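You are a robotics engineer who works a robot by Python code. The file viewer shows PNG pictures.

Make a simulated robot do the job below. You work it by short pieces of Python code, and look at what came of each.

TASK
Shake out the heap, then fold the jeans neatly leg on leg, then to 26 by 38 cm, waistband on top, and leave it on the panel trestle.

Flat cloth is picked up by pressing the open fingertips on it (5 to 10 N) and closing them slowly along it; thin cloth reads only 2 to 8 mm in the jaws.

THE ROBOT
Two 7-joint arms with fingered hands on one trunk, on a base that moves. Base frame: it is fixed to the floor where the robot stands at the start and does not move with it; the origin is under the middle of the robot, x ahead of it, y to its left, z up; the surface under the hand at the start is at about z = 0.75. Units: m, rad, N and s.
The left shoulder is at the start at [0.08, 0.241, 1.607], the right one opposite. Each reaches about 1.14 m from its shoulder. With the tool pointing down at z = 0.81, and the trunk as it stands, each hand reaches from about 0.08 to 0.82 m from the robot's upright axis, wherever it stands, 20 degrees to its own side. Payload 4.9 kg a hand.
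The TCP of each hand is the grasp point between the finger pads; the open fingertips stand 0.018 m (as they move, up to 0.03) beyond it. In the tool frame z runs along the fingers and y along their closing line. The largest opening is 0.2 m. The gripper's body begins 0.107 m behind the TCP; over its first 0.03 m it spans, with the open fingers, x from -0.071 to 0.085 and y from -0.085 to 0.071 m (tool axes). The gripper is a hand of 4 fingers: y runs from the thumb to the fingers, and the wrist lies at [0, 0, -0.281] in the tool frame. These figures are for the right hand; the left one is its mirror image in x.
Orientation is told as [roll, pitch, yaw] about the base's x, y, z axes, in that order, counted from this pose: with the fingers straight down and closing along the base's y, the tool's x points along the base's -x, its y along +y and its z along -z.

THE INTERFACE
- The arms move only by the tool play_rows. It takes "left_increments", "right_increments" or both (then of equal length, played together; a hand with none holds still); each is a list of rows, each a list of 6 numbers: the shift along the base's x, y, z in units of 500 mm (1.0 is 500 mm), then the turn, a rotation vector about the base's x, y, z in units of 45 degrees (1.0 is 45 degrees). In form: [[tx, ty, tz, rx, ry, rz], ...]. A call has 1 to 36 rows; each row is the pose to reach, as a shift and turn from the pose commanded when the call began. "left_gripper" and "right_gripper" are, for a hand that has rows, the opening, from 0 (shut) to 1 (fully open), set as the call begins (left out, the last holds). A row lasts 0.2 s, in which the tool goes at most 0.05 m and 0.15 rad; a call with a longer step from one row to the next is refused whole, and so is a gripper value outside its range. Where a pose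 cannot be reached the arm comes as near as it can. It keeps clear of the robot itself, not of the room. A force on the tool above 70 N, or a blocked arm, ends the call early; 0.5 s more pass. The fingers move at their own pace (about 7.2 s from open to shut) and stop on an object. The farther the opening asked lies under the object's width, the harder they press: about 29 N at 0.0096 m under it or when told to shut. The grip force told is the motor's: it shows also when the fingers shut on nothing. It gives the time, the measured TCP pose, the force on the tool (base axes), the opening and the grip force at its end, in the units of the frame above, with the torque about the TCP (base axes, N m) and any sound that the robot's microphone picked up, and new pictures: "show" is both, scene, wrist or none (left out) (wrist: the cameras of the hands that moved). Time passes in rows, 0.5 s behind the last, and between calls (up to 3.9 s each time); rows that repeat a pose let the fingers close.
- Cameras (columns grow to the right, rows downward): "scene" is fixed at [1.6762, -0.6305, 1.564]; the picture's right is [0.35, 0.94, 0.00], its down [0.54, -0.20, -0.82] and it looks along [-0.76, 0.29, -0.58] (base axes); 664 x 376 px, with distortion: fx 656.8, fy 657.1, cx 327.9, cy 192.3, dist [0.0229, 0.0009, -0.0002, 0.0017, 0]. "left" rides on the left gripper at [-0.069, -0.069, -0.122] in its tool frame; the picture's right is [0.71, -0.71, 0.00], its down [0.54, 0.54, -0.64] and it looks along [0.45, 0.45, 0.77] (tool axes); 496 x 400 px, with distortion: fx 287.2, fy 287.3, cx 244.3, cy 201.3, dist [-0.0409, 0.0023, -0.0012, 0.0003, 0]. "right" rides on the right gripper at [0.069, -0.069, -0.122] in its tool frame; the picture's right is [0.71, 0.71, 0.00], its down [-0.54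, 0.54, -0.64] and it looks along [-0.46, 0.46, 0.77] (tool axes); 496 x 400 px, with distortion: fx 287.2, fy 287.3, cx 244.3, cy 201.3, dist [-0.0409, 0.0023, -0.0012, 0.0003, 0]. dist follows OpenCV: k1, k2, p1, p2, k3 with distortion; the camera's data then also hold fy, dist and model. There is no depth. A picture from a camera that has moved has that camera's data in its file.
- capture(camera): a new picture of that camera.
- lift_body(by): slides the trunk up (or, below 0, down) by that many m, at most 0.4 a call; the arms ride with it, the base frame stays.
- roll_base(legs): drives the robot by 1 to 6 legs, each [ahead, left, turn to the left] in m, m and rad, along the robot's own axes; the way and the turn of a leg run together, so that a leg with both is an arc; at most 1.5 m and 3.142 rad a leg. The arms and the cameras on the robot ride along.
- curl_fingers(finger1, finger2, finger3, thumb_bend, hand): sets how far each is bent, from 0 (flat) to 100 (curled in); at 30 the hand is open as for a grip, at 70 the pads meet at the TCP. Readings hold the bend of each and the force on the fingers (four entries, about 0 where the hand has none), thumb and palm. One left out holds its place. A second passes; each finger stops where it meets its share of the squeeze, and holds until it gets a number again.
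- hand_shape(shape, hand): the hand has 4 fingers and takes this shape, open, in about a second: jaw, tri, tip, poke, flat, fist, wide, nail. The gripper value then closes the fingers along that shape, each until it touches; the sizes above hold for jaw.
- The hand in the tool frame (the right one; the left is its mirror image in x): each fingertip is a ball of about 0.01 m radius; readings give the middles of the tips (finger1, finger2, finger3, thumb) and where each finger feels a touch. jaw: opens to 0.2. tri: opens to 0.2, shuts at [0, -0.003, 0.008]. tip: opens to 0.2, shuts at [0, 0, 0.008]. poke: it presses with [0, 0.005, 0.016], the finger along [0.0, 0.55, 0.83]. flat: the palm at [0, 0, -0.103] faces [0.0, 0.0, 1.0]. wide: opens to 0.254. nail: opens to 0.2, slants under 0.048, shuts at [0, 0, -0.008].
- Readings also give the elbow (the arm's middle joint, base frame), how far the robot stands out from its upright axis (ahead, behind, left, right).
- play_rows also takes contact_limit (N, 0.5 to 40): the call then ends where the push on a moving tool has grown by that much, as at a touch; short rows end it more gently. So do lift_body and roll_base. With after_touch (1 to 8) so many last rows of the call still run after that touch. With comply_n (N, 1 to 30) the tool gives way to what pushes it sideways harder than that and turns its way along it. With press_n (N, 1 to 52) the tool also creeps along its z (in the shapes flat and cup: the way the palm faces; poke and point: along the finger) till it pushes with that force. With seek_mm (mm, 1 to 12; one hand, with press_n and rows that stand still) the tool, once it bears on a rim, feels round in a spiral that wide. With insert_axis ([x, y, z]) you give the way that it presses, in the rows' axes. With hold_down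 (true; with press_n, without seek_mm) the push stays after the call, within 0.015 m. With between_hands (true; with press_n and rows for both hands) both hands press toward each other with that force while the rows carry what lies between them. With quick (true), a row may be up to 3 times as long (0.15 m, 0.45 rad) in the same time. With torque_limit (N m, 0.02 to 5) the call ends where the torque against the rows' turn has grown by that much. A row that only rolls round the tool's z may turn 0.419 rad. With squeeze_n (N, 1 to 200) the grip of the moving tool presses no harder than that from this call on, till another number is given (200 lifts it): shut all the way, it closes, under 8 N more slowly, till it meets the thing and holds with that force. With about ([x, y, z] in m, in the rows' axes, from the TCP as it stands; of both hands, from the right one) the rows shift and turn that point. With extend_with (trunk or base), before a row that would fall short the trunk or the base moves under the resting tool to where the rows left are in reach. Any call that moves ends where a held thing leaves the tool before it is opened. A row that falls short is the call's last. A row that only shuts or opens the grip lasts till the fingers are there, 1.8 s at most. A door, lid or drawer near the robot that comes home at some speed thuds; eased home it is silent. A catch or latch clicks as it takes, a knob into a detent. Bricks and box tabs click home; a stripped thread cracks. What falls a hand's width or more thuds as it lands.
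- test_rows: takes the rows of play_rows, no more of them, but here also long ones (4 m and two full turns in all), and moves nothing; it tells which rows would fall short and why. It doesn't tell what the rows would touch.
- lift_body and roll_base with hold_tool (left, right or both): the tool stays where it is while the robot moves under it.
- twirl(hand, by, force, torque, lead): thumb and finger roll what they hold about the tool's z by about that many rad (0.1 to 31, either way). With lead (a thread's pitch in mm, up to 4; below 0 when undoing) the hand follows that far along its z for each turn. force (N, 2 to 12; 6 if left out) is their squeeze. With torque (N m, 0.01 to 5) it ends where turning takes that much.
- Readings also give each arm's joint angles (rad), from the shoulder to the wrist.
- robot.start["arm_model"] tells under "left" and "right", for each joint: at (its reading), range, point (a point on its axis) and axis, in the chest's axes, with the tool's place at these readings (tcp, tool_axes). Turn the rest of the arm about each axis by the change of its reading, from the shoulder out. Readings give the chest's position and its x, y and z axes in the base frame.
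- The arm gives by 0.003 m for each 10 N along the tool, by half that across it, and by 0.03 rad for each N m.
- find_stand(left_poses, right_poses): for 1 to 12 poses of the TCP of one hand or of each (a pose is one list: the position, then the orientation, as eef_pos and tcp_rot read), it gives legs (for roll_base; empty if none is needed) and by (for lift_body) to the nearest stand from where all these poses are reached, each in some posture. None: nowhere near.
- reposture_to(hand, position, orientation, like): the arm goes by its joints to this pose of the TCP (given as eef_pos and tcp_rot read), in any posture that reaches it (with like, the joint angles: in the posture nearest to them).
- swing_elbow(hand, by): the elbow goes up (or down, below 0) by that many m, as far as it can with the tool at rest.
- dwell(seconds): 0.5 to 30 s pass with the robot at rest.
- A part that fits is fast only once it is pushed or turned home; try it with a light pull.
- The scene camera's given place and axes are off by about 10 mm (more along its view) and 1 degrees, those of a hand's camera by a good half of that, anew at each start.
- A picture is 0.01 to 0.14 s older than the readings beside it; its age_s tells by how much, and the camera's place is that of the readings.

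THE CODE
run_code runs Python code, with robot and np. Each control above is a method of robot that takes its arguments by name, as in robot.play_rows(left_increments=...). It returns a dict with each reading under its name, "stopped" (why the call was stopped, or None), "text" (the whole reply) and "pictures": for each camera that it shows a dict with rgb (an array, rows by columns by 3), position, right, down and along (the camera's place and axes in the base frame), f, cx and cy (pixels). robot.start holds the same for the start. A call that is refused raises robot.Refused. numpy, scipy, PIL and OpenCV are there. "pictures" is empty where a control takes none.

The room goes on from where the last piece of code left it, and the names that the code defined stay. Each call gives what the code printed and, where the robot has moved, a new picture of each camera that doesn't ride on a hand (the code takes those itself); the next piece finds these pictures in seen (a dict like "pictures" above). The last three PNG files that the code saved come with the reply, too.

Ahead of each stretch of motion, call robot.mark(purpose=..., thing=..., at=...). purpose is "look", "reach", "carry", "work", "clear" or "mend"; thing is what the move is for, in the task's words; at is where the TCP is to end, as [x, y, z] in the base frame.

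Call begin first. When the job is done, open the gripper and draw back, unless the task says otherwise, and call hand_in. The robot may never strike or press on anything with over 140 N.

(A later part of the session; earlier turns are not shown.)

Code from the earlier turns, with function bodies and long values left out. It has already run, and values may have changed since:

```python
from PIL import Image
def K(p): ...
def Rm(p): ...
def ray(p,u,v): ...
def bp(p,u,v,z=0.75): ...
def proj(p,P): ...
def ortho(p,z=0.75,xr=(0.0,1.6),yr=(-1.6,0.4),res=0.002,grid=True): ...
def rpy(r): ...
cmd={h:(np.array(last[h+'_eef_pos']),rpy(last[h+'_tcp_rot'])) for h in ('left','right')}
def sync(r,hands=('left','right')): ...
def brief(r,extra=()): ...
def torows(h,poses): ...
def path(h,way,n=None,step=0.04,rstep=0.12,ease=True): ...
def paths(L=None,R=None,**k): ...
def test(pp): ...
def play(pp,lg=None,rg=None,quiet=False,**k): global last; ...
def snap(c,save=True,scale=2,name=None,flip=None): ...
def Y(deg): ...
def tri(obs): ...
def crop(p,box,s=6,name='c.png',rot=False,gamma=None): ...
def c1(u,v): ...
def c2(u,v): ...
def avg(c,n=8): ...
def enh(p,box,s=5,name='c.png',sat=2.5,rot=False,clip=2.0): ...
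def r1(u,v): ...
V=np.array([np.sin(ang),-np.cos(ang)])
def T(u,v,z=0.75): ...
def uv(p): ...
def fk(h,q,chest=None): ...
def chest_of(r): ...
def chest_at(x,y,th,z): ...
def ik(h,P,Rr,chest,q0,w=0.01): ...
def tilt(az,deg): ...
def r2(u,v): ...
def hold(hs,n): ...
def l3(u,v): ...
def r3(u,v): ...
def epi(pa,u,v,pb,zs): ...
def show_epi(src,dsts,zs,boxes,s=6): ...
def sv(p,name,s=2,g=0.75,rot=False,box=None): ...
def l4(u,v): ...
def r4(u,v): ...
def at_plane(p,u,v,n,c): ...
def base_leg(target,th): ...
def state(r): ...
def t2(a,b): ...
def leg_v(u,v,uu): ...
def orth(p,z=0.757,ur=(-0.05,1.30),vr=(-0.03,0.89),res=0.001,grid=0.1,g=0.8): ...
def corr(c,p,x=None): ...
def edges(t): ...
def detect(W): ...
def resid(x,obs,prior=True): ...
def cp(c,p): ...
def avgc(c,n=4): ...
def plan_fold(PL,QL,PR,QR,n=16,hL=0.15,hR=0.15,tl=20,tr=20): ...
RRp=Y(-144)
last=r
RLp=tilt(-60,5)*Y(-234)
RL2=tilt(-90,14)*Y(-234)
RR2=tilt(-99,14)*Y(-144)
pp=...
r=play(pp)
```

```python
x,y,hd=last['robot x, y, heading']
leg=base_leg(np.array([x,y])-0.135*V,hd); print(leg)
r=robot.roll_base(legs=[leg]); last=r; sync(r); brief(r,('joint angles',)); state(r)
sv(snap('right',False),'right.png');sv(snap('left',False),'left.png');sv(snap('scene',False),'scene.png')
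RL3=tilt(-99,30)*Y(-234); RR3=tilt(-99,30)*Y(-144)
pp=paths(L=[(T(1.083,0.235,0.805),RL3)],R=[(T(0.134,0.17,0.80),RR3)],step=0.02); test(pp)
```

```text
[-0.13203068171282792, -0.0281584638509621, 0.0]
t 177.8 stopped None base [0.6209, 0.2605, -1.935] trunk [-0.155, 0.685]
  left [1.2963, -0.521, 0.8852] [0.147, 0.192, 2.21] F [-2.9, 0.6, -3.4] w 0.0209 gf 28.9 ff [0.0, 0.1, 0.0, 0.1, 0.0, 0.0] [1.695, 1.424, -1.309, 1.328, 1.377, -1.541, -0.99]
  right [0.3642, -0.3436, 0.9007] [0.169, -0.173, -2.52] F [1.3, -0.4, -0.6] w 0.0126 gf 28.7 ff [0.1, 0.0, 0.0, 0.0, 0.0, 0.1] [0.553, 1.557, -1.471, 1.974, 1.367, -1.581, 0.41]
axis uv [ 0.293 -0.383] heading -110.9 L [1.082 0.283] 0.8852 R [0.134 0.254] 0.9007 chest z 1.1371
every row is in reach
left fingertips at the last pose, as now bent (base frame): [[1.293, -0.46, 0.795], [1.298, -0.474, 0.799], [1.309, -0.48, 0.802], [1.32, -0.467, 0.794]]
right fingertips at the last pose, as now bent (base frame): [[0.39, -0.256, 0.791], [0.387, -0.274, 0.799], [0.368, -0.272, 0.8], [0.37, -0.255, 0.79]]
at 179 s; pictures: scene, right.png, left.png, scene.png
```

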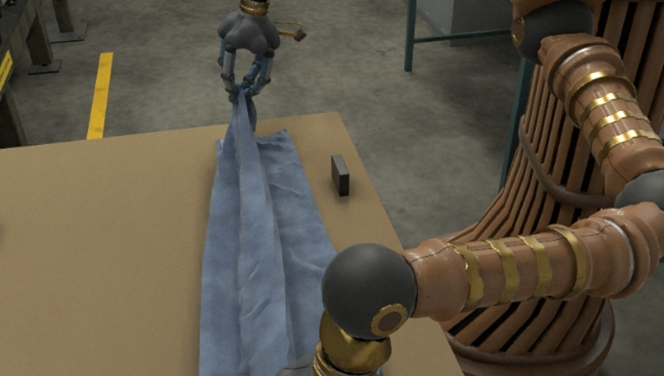

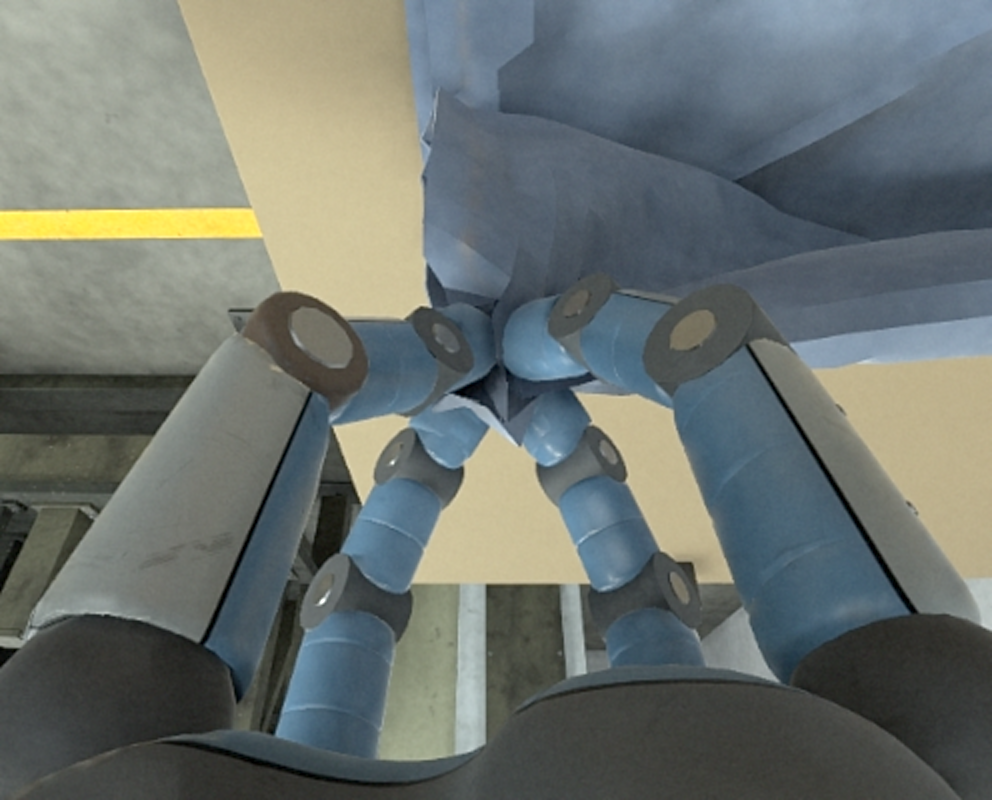

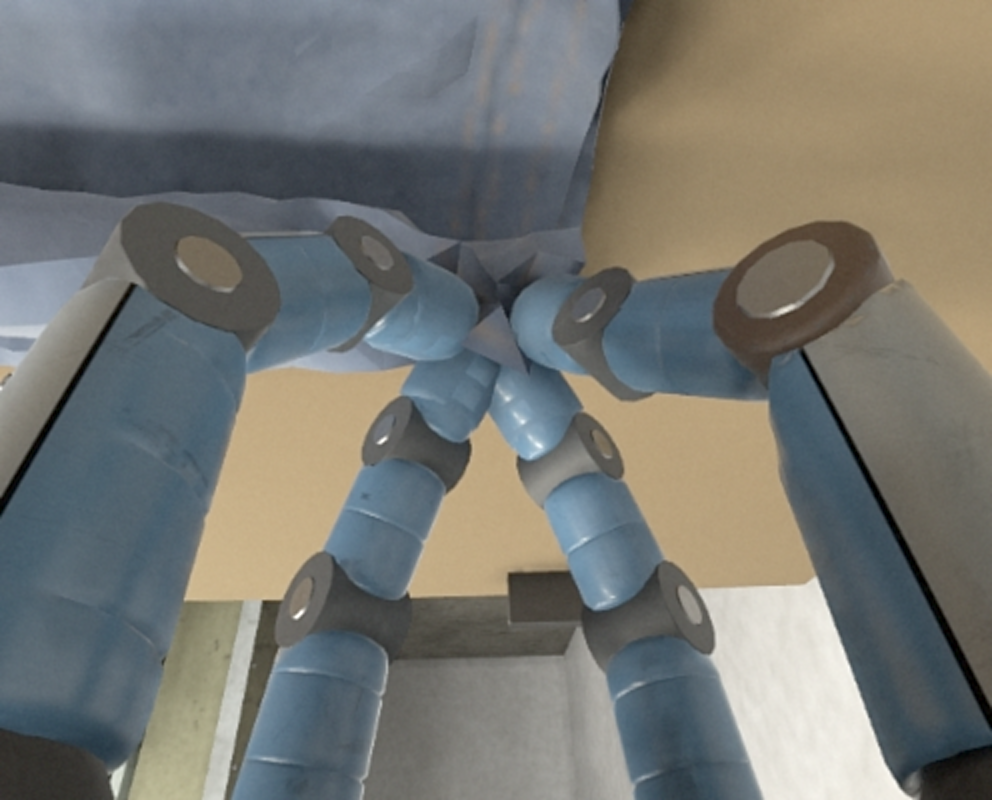

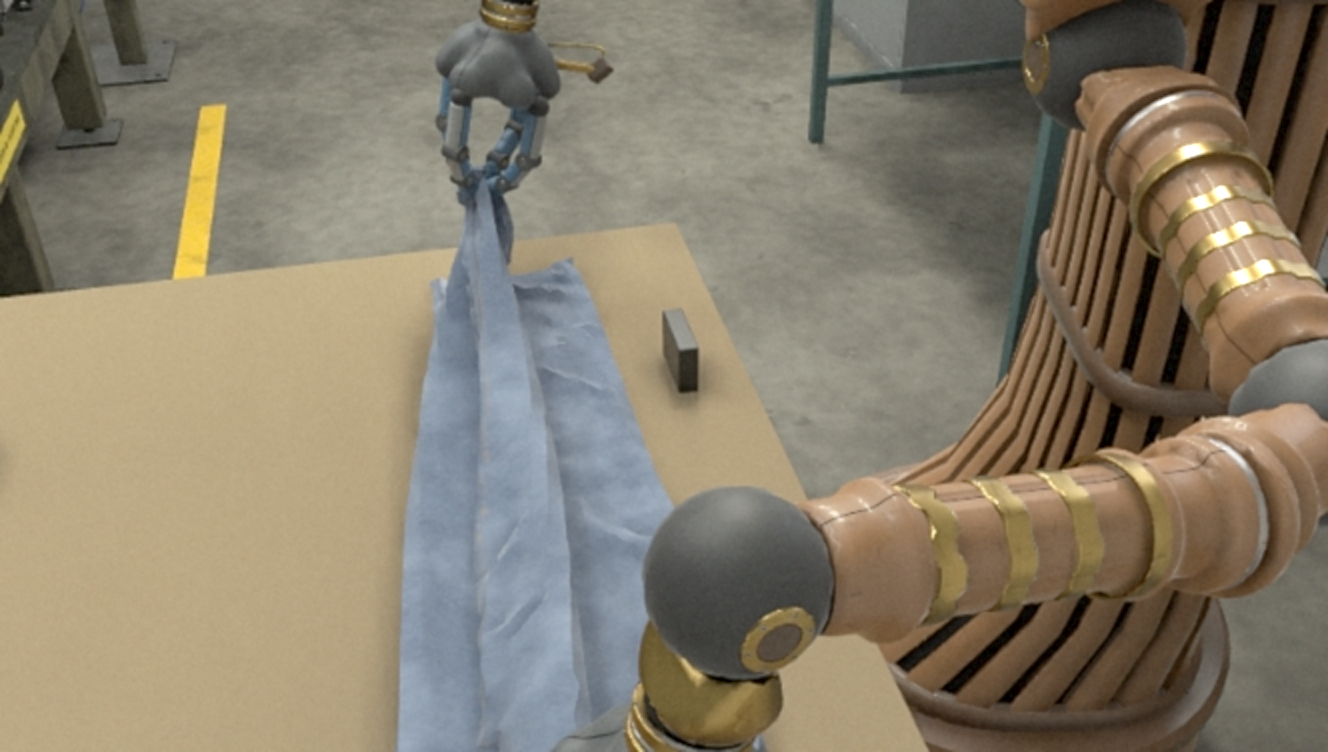

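```python
R9=avgc('right'); S9=avgc('scene'); L9=avgc('left')
for z in (0.76,0.775,0.79,0.805): 
    P=bp(R9,219,44.5,z); print(z,uv(P).round(3),proj(S9,P).round(1))
sv(S9,'c1.png',s=8,box=(200,70,320,190)); enh(R9,(180,0,496,210),4,'c2.png'); Image.fromarray(orth(L9,ur=(0.8,1.2),vr=(0.15,0.5),res=0.0005,grid=0.05)).save('o1.png')
```

```text
0.76 [0.112 0.237] [[251.6 137.2]]
0.775 [0.113 0.23 ] [[254.1 131.7]]
0.79 [0.114 0.223] [[256.6 126.1]]
0.805 [0.115 0.216] [[259.1 120.4]]
at 179 s; pictures: c1.png, c2.png, o1.png
```

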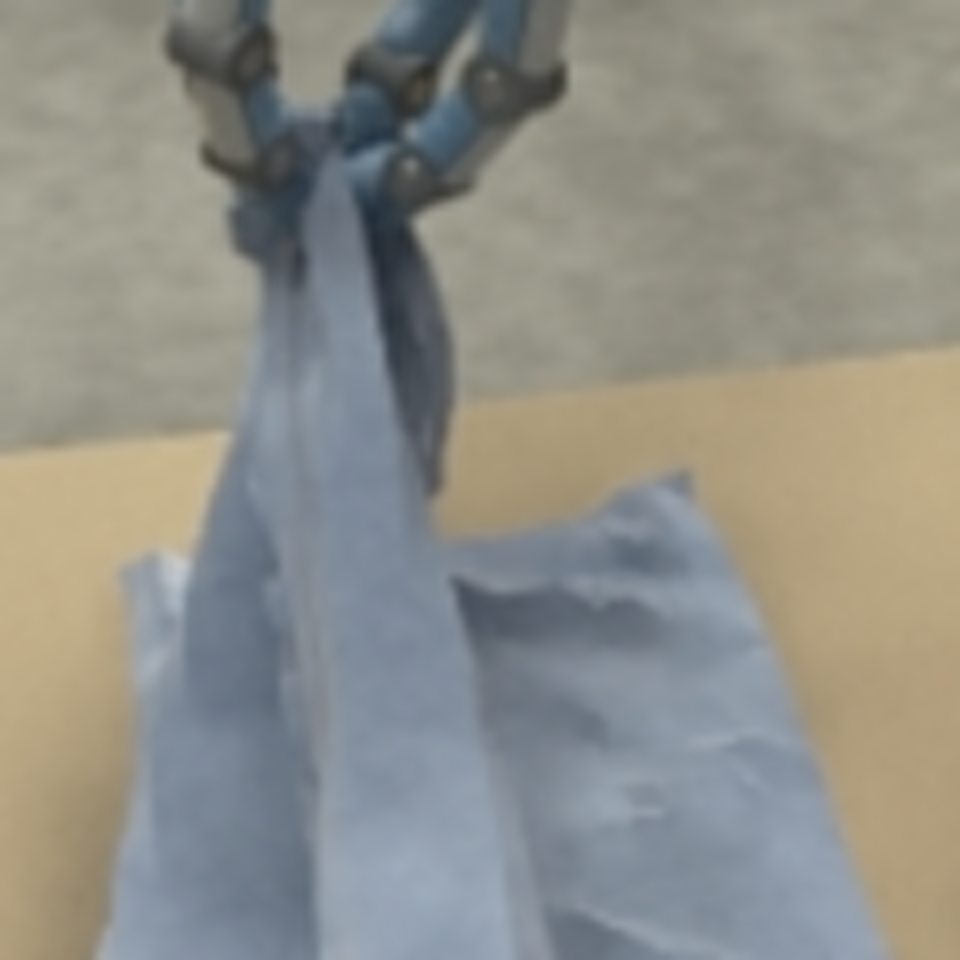

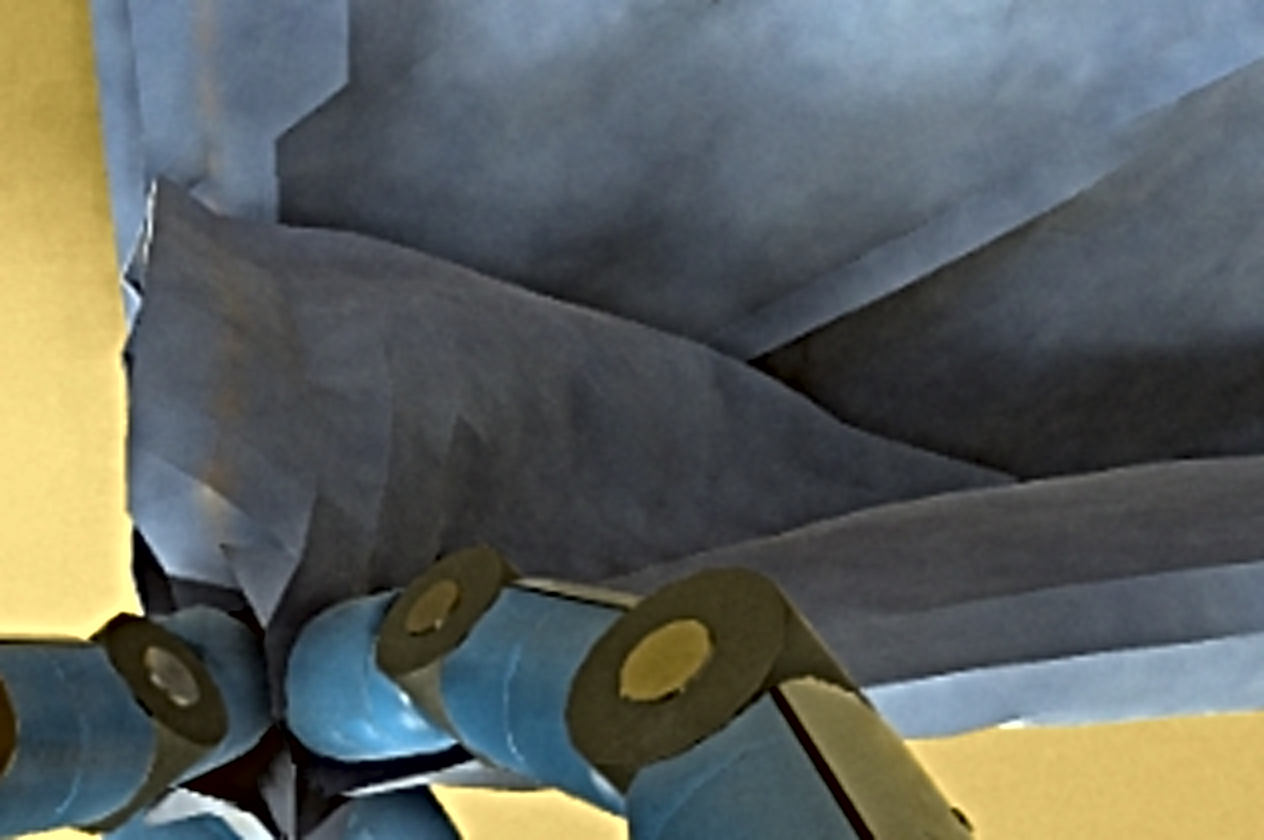

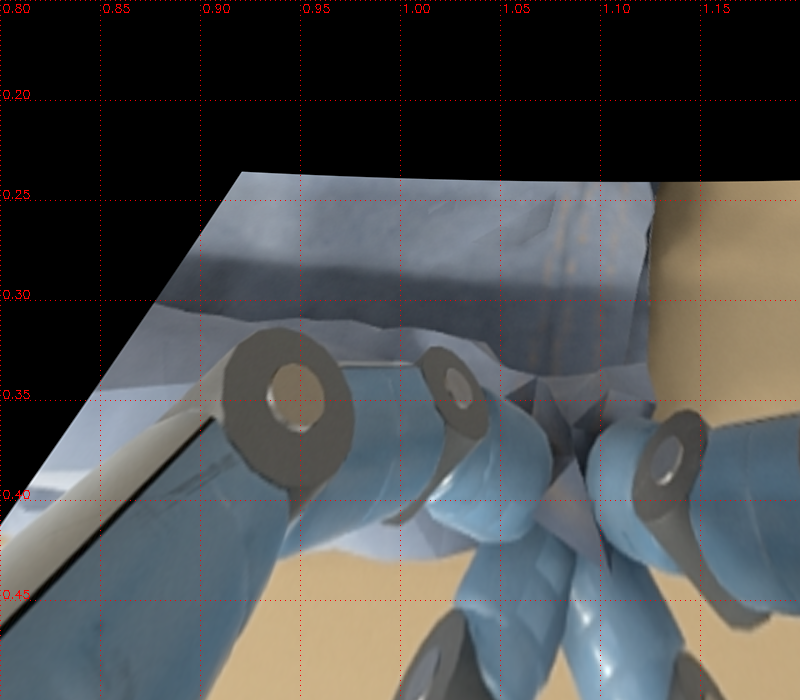

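```python
RR3=tilt(-99,36)*Y(-144)
pR=path('right',[(T(0.134,0.30,0.90),tilt(-99,26)*Y(-144)),(T(0.134,0.335,0.885),RR3),(T(0.134,0.30,0.86),RR3),(T(0.134,0.24,0.83),RR3),(T(0.134,0.185,0.803),RR3)],step=0.02)
n=len(pR); pL=path('left',[(T(1.083,0.262,0.85),tilt(-99,24)*Y(-234)),(T(1.083,0.24,0.808),RL3)],n=n-5); pL=[cmd['left']]*5+pL
pp={'left':pL,'right':pR}; test(pp); print(n)
robot.mark(purpose='work',thing='lay the far leg on the near leg',at=list(T(0.134,0.185,0.803)))
r=play(pp); state(r)
R9=avgc('right',2); S9=avgc('scene',2); L9=avgc('left',2)
sv(R9,'right.png');sv(L9,'left.png');sv(S9,'scene.png',s=3,box=(120,60,480,376))
```

```text
every row is in reach
left fingertips at the last pose, as now bent (base frame): [[1.292, -0.465, 0.798], [1.297, -0.479, 0.802], [1.308, -0.485, 0.805], [1.319, -0.472, 0.797]]
right fingertips at the last pose, as now bent (base frame): [[0.388, -0.272, 0.794], [0.385, -0.289, 0.804], [0.366, -0.286, 0.804], [0.368, -0.271, 0.793]]
14
t 183.1 stopped None base [0.6209, 0.2604, -1.935] trunk [-0.155, 0.685]
  left [1.3046, -0.479, 0.8084] [0.387, 0.363, 2.267] F [-2.4, 1.0, -0.9] w 0.0209 gf 28.8 ff [0.1, 0.0, 0.0, 0.1, 0.0, 0.0]
  right [0.3754, -0.2756, 0.8033] [0.476, -0.426, -2.62] F [-0.3, -0.6, 0.2] w 0.0126 gf 28.5 ff [0.0, 0.0, 0.1, 0.0, 0.0, 0.0]
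  > left joints allow a turn about the tool's z of: [1.745, -5.76]
  > right joints allow a turn about the tool's z of: [3.491, -4.363]
axis uv [ 0.293 -0.383] heading -110.9 L [1.084 0.24 ] 0.8084 R [0.134 0.185] 0.8033 chest z 1.1368
at 183 s; pictures: scene, right.png, left.png, scene.png
```

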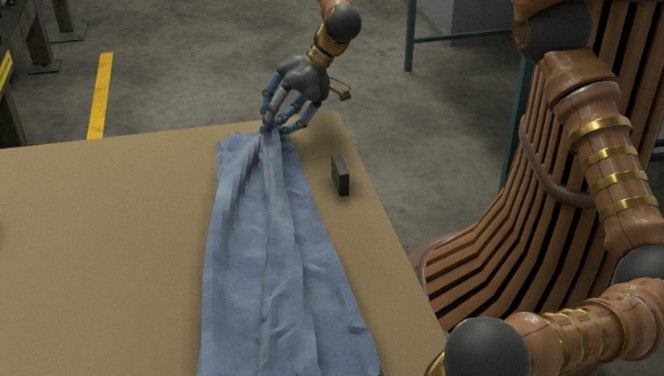

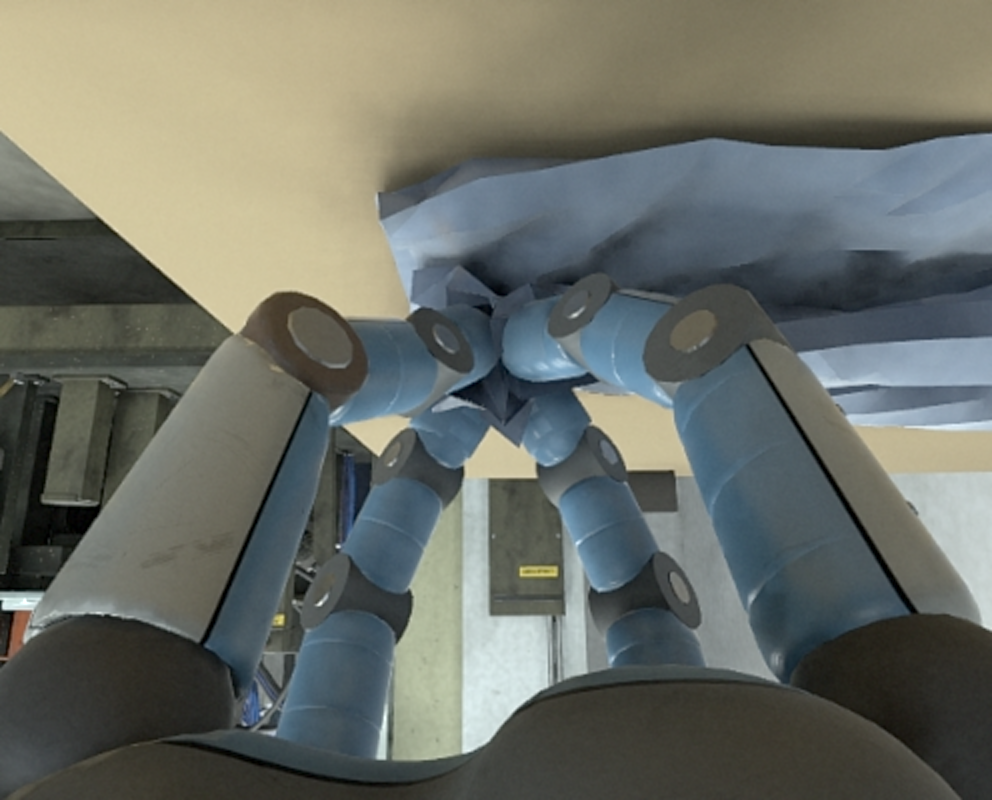

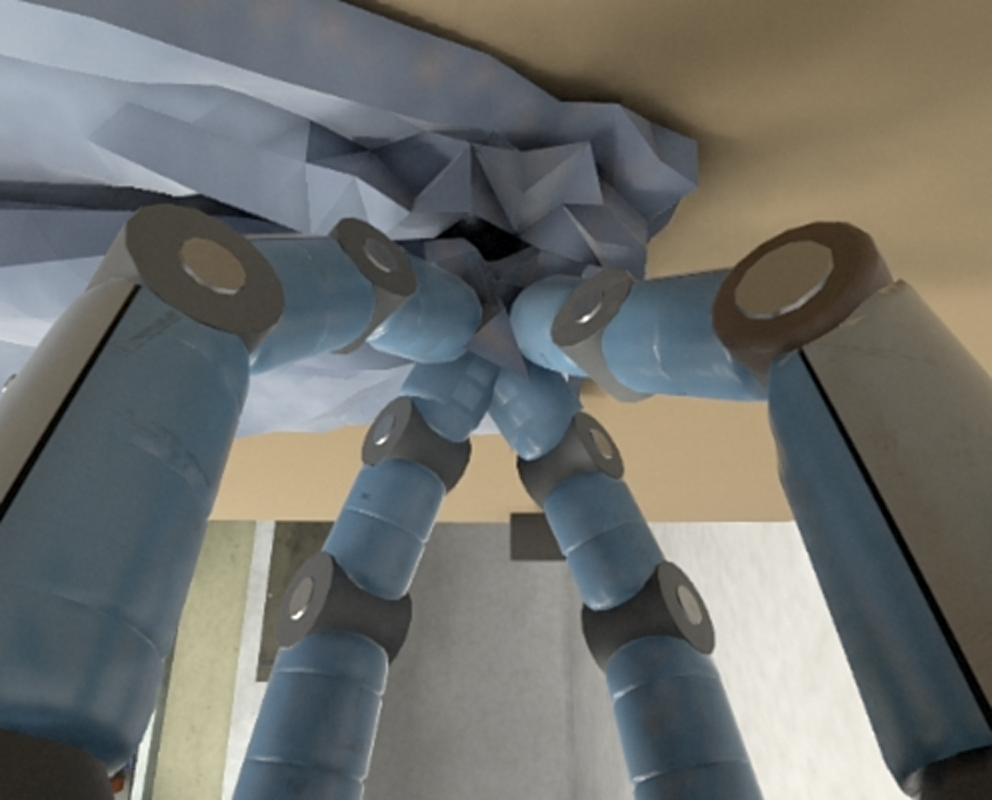

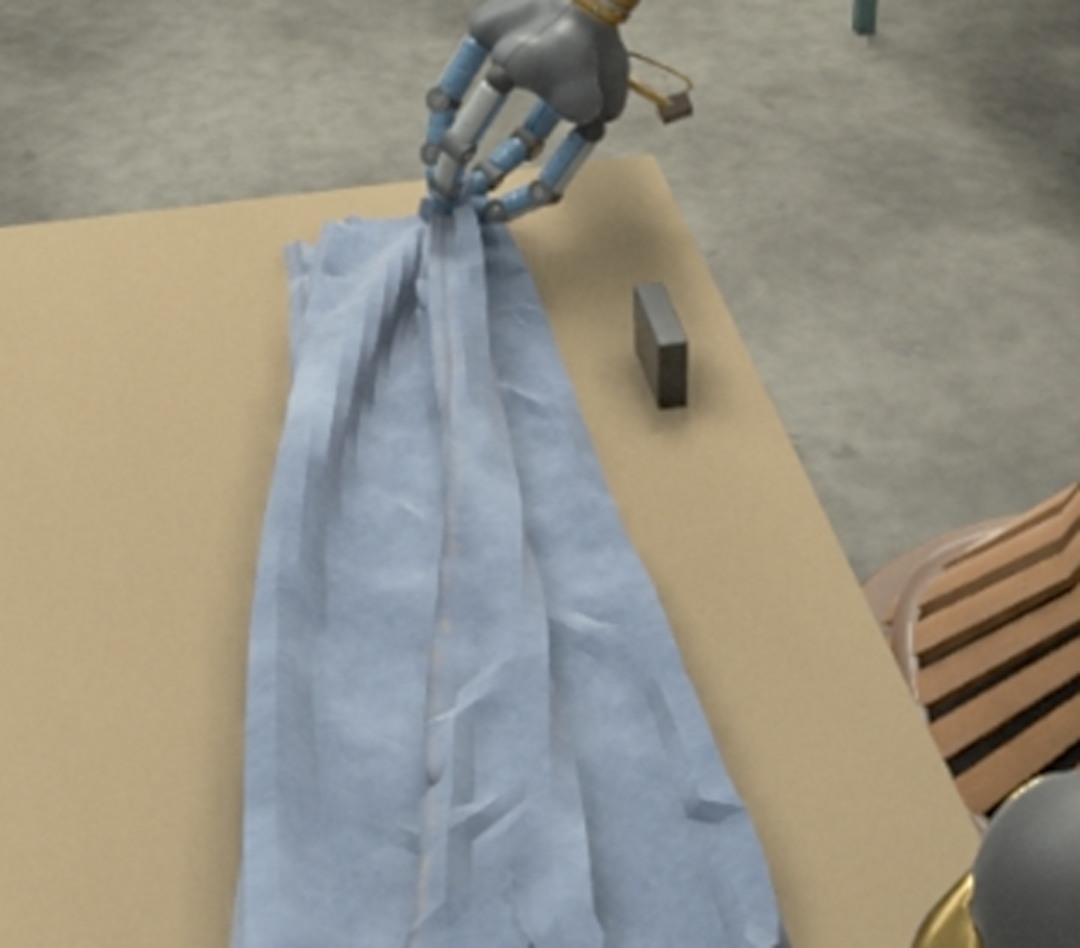

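```python
robot.mark(purpose='clear',thing='the corners of the jeans',at=list(T(1.03,0.17,0.95)))
pL=path('left',[(T(1.084,0.228,0.808),RL3)],n=3); pL+=[pL[-1]]*3
pR=path('right',[(T(0.134,0.18,0.805),RR3)],n=3); pR+=[pR[-1]]*3
sv_cmd=dict(cmd); cmd['left']=pL[-1]; cmd['right']=pR[-1]
p2=paths(L=[(T(1.087,0.205,0.83),RL3),(T(1.06,0.185,0.90),tilt(-99,15)*Y(-234)),(T(0.97,0.17,0.98),Y(-234))],R=[(T(0.13,0.158,0.83),RR3),(T(0.15,0.15,0.90),tilt(-99,20)*Y(-144)),(T(0.26,0.17,0.98),Y(-144))],step=0.025)
cmd.update(sv_cmd)
pp={'left':pL+p2['left'],'right':pR+p2['right']}; test(pp)
r=play(pp,lg=0.35,rg=0.35); state(r)
R10=avgc('right'); S10=avgc('scene'); L10=avgc('left')
sv(L10,'left.png'); sv(R10,'right.png'); Image.fromarray(orth(S10,z=0.765,ur=(0,0.9),vr=(0,0.5),res=0.0007,grid=0.05)).save('o1.png')
```

```text
every row is in reach
left fingertips at the last pose, as now bent (base frame): [[1.193, -0.374, 0.977], [1.197, -0.389, 0.974], [1.207, -0.396, 0.974], [1.219, -0.381, 0.975]]
right fingertips at the last pose, as now bent (base frame): [[0.514, -0.273, 0.975], [0.512, -0.292, 0.973], [0.493, -0.289, 0.973], [0.496, -0.27, 0.974]]
t 186.9 stopped None base [0.6209, 0.2604, -1.935] trunk [-0.155, 0.685]
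  left [1.2044, -0.3916, 0.9809] [-0.002, -0.002, 2.203] F [0.1, 0.5, -1.2] w 0.0702 gf 0.1 ff [0.1, 0.1, 0.1, 0.1, 0.1, 0.1]
  right [0.5024, -0.2806, 0.9807] [-0.007, 0.002, -2.513] F [-1.4, 0.7, -0.2] w 0.0698 gf 0.0 ff [0.1, 0.0, 0.1, 0.0, 0.1, 0.0]
  > left joints allow a turn about the tool's z of: [2.269, -3.665]
  > right joints allow a turn about the tool's z of: [2.443, -3.491]
axis uv [ 0.293 -0.383] heading -110.9 L [0.971 0.17 ] 0.9809 R [0.26 0.17] 0.9807 chest z 1.1355
at 187 s; pictures: scene, left.png, right.png, o1.png
```

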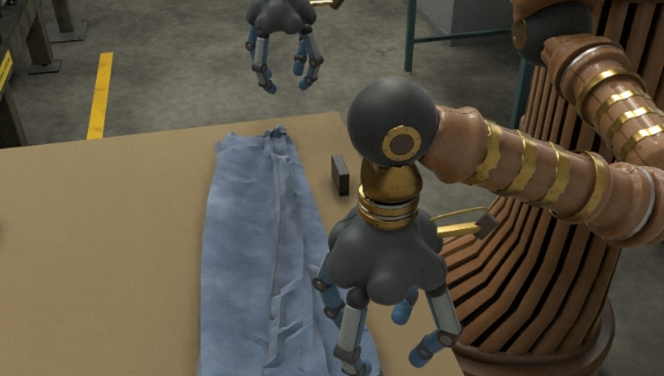

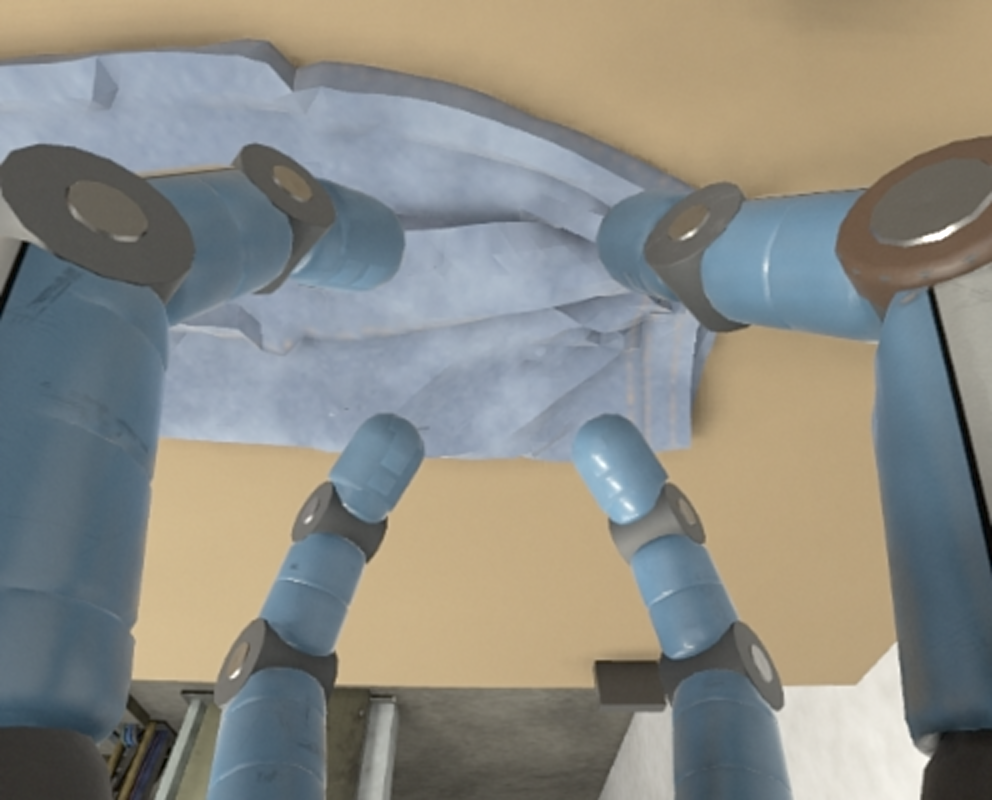

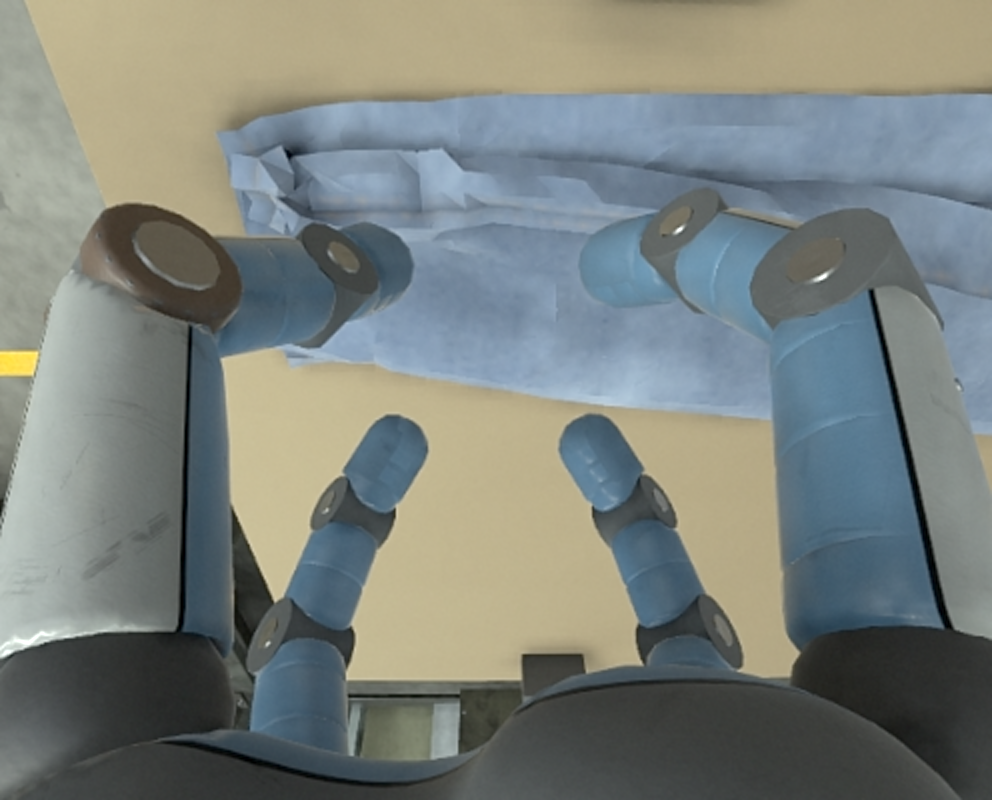

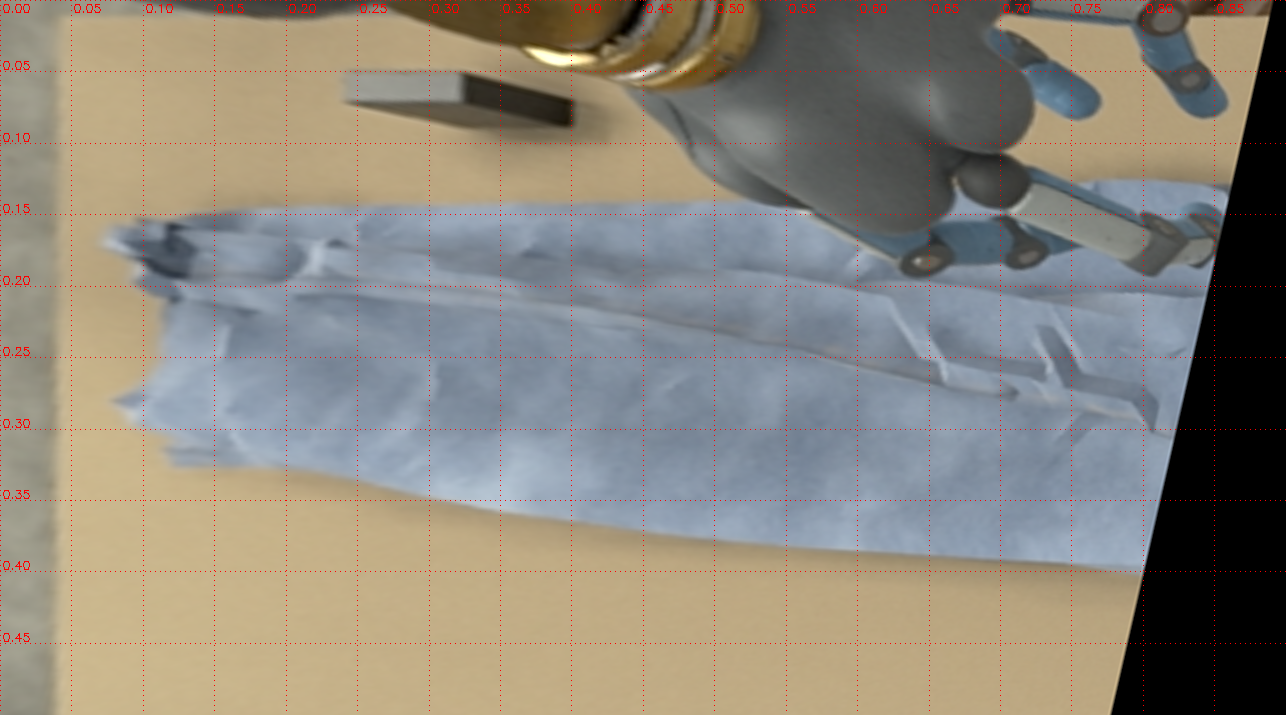

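```python
Image.fromarray(orth(L10,z=0.765,ur=(0.65,1.2),vr=(0.08,0.45),res=0.0005,grid=0.05)).save('o1.png')
Image.fromarray(orth(R10,z=0.765,ur=(0.05,0.7),vr=(0.08,0.45),res=0.0005,grid=0.05)).save('o2.png')
enh(S10,(190,110,390,376),4,'c1.png',sat=3)
```

```text
at 187 s; pictures: o1.png, o2.png, c1.png
```

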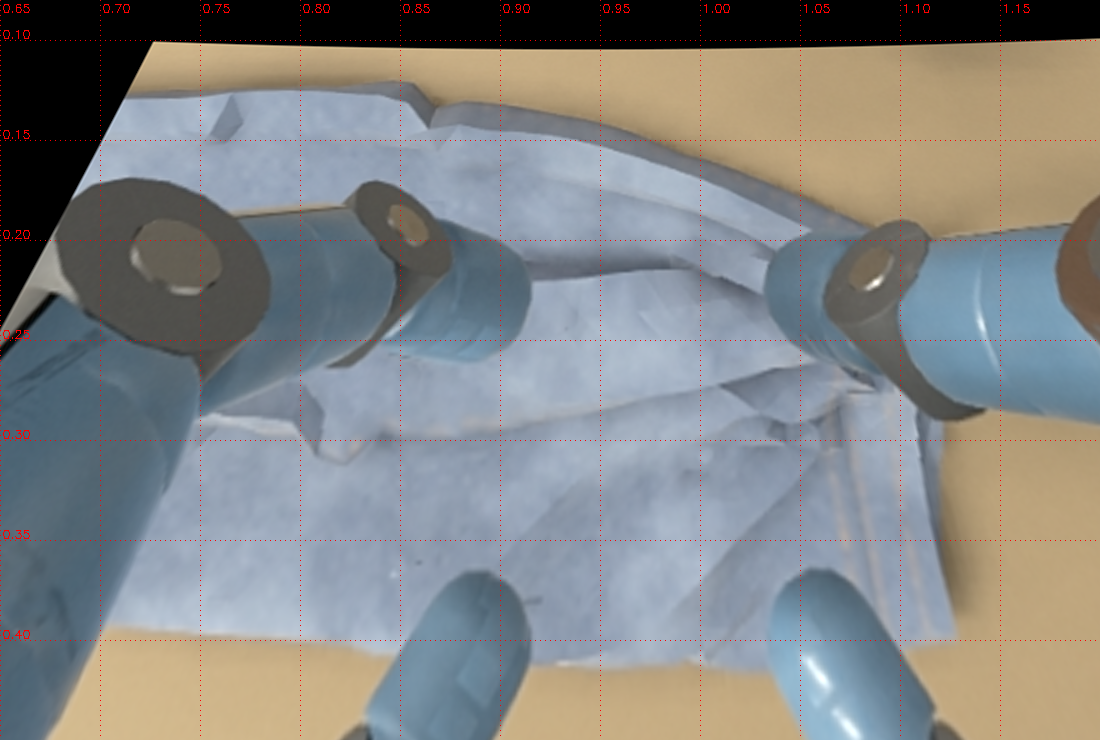

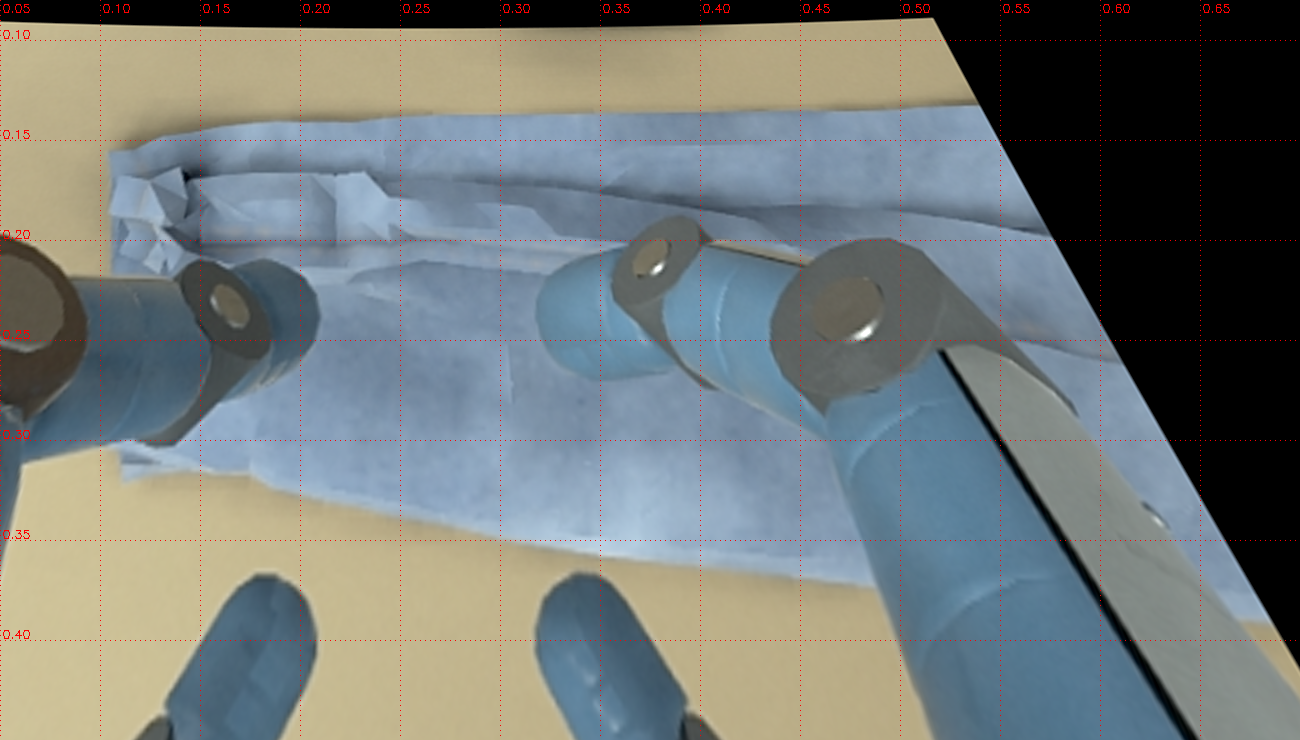

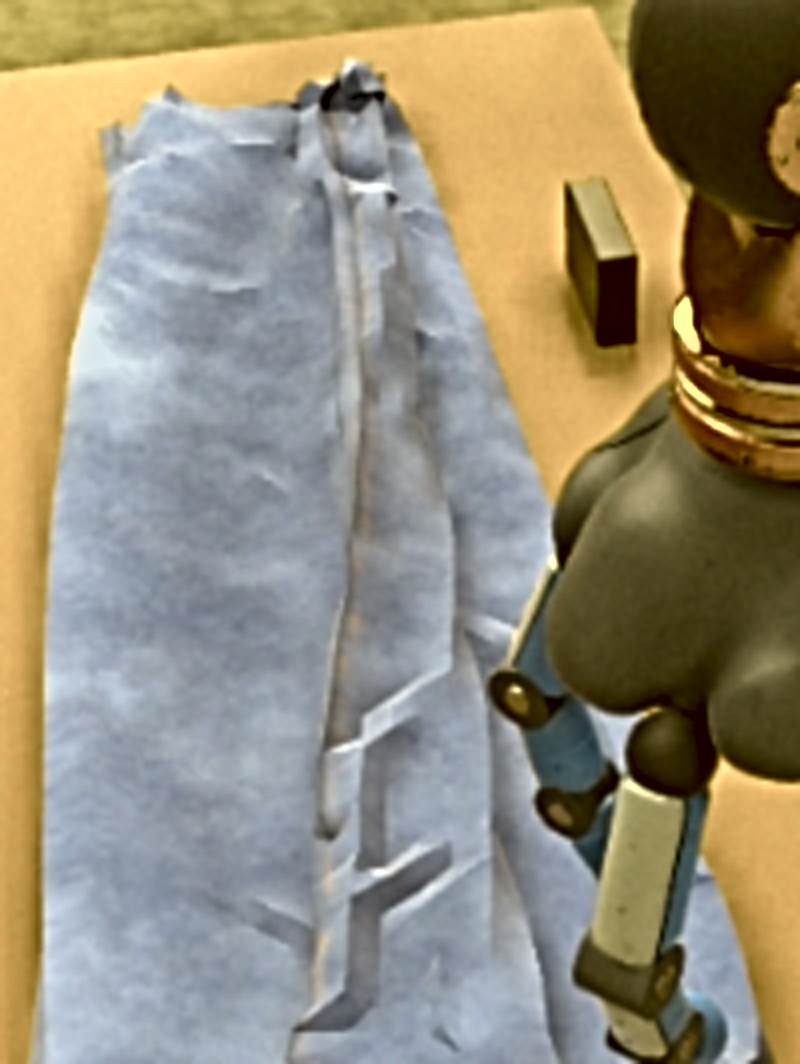

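```python
RT=Y(-189)
pre=paths(L=[(T(0.87,0.28,0.87),RT)],R=[(T(0.51,0.225,0.87),RT)],step=0.025); test(pre)
full=paths(L=[(T(0.87,0.28,0.87),RT),(T(0.87,0.29,0.78),RT),(T(0.87,0.22,0.85),tilt(-99,10)*RT),(T(0.87,0.135,0.795),tilt(-99,25)*RT)],R=[(T(0.51,0.225,0.87),RT),(T(0.51,0.23,0.78),RT),(T(0.51,0.19,0.83),tilt(-99,10)*RT),(T(0.51,0.14,0.795),tilt(-99,25)*RT)]); test(full)
```

```text
every row is in reach
left fingertips at the last pose, as now bent (base frame): [[1.044, -0.478, 0.862], [1.081, -0.529, 0.862], [1.133, -0.492, 0.862], [1.096, -0.441, 0.862]]
right fingertips at the last pose, as now bent (base frame): [[0.785, -0.381, 0.862], [0.734, -0.418, 0.863], [0.696, -0.366, 0.862], [0.748, -0.329, 0.862]]
left hand would fall short: row 15, 16 (row 15: joint 1, 6 at its end (1 is at the shoulder); short by 0.014 m and 0.017 rad; another posture of the arm reaches the last pose; with extend_with the robot looks for a place from which the rows are in reach)
left fingertips at the last pose, as now bent (base frame): [[1.066, -0.338, 0.788], [1.104, -0.385, 0.807], [1.155, -0.352, 0.788], [1.117, -0.305, 0.769]]
right fingertips at the last pose, as now bent (base frame): [[0.798, -0.3, 0.788], [0.747, -0.333, 0.807], [0.709, -0.286, 0.788], [0.76, -0.253, 0.769]]
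at 187 s; pictures: scene
```

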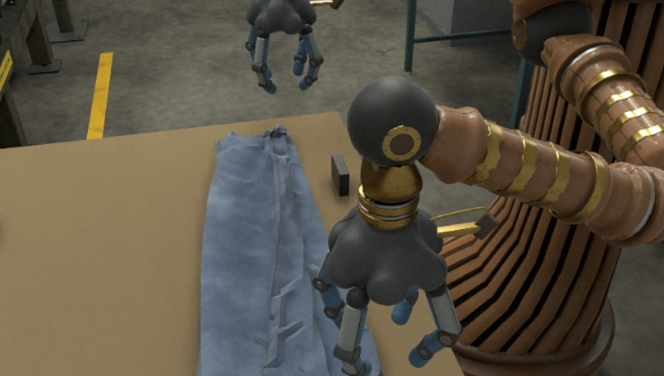

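```python
robot.mark(purpose='mend',thing='the folded-back edge of the upper leg of the jeans',at=list(T(0.87,0.29,0.78)))
r=robot.roll_base(legs=[[0.0,0.0,0.44]],hold_tool='left'); last=r; sync(r); state(r); print(r['stopped'])
for h in ('left','right'):
    r=robot.hand_shape(shape='tip',hand=h); last=r; print(h,r[h+'_fingertips'],r[h+'_bend'],r[h+'_gripper_width'])
pre=paths(L=[(T(0.875,0.28,0.87),RT)],R=[(T(0.50,0.225,0.87),RT)],n=20); test(pre)
r=play(pre,lg=0.2,rg=0.2); print(r['left_fingertips'],r['right_fingertips'])
R11=avgc('right'); L11=avgc('left'); sv(L11,'left.png'); sv(R11,'right.png')
Image.fromarray(np.hstack([orth(R11,z=0.765,ur=(0.38,0.64),vr=(0.12,0.38),res=0.0004,grid=0.05),orth(L11,z=0.765,ur=(0.75,1.01),vr=(0.12,0.38),res=0.0004,grid=0.05)])).save('o1.png')
```

```text
axis uv [ 0.288 -0.381] heading -85.7 L [0.971 0.171] 0.9805 R [0.497 0.131] 0.9801 chest z 1.1443
None
left [[-0.1375, -0.0002, -0.0058], [-0.0002, 0.1085, 0.009], [0.1373, -0.0009, -0.0039], [-0.0004, -0.109, 0.009]] [11.0, 30.0, 9.0, 32.0] 0.193
right [[0.1359, 0.0001, -0.0056], [0.0004, 0.1093, 0.0077], [-0.1368, 0.0009, -0.0061], [-0.0001, -0.1095, 0.0092]] [11.0, 30.0, 11.0, 31.0] 0.194
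every row is in reach
left fingertips at the last pose, as now bent (base frame): [[0.949, -0.462, 0.882], [1.075, -0.594, 0.861], [1.234, -0.507, 0.881], [1.11, -0.376, 0.861]]
right fingertips at the last pose, as now bent (base frame): [[0.866, -0.393, 0.876], [0.714, -0.48, 0.862], [0.595, -0.35, 0.876], [0.748, -0.263, 0.861]]
t 197.9 stopped None base [0.6161, 0.2596, -1.495] trunk [-0.162, 0.678]
  left [1.0926, -0.4848, 0.8695] [-0.003, 0.0, 2.981] F [-0.7, 0.4, -2.1] w 0.0403 gf 0.0 ff [0.1, 0.0, 0.1, 0.0, 0.0, 0.0]
  right [0.7301, -0.3726, 0.8699] [-0.004, -0.005, 2.981] F [0.4, 0.4, 1.3] w 0.0389 gf 0.0 ff [0.0, 0.0, 0.0, 0.2, 0.1, 0.1]
  > left joints allow a turn about the tool's z of: [3.142, -2.793]
  > right joints allow a turn about the tool's z of: [1.396, -4.538]
[[-0.1462, 0.0008, -0.013], [0.0003, 0.0305, 0.0078], [0.1439, -0.0005, -0.0112], [0.0002, -0.0308, 0.0085]] [[0.1442, 0.0002, -0.0113], [-0.0002, 0.0304, 0.0083], [-0.146, -0.0001, -0.0131], [-0.0005, -0.0297, 0.008]]
at 198 s; pictures: scene, left.png, right.png, o1.png
```

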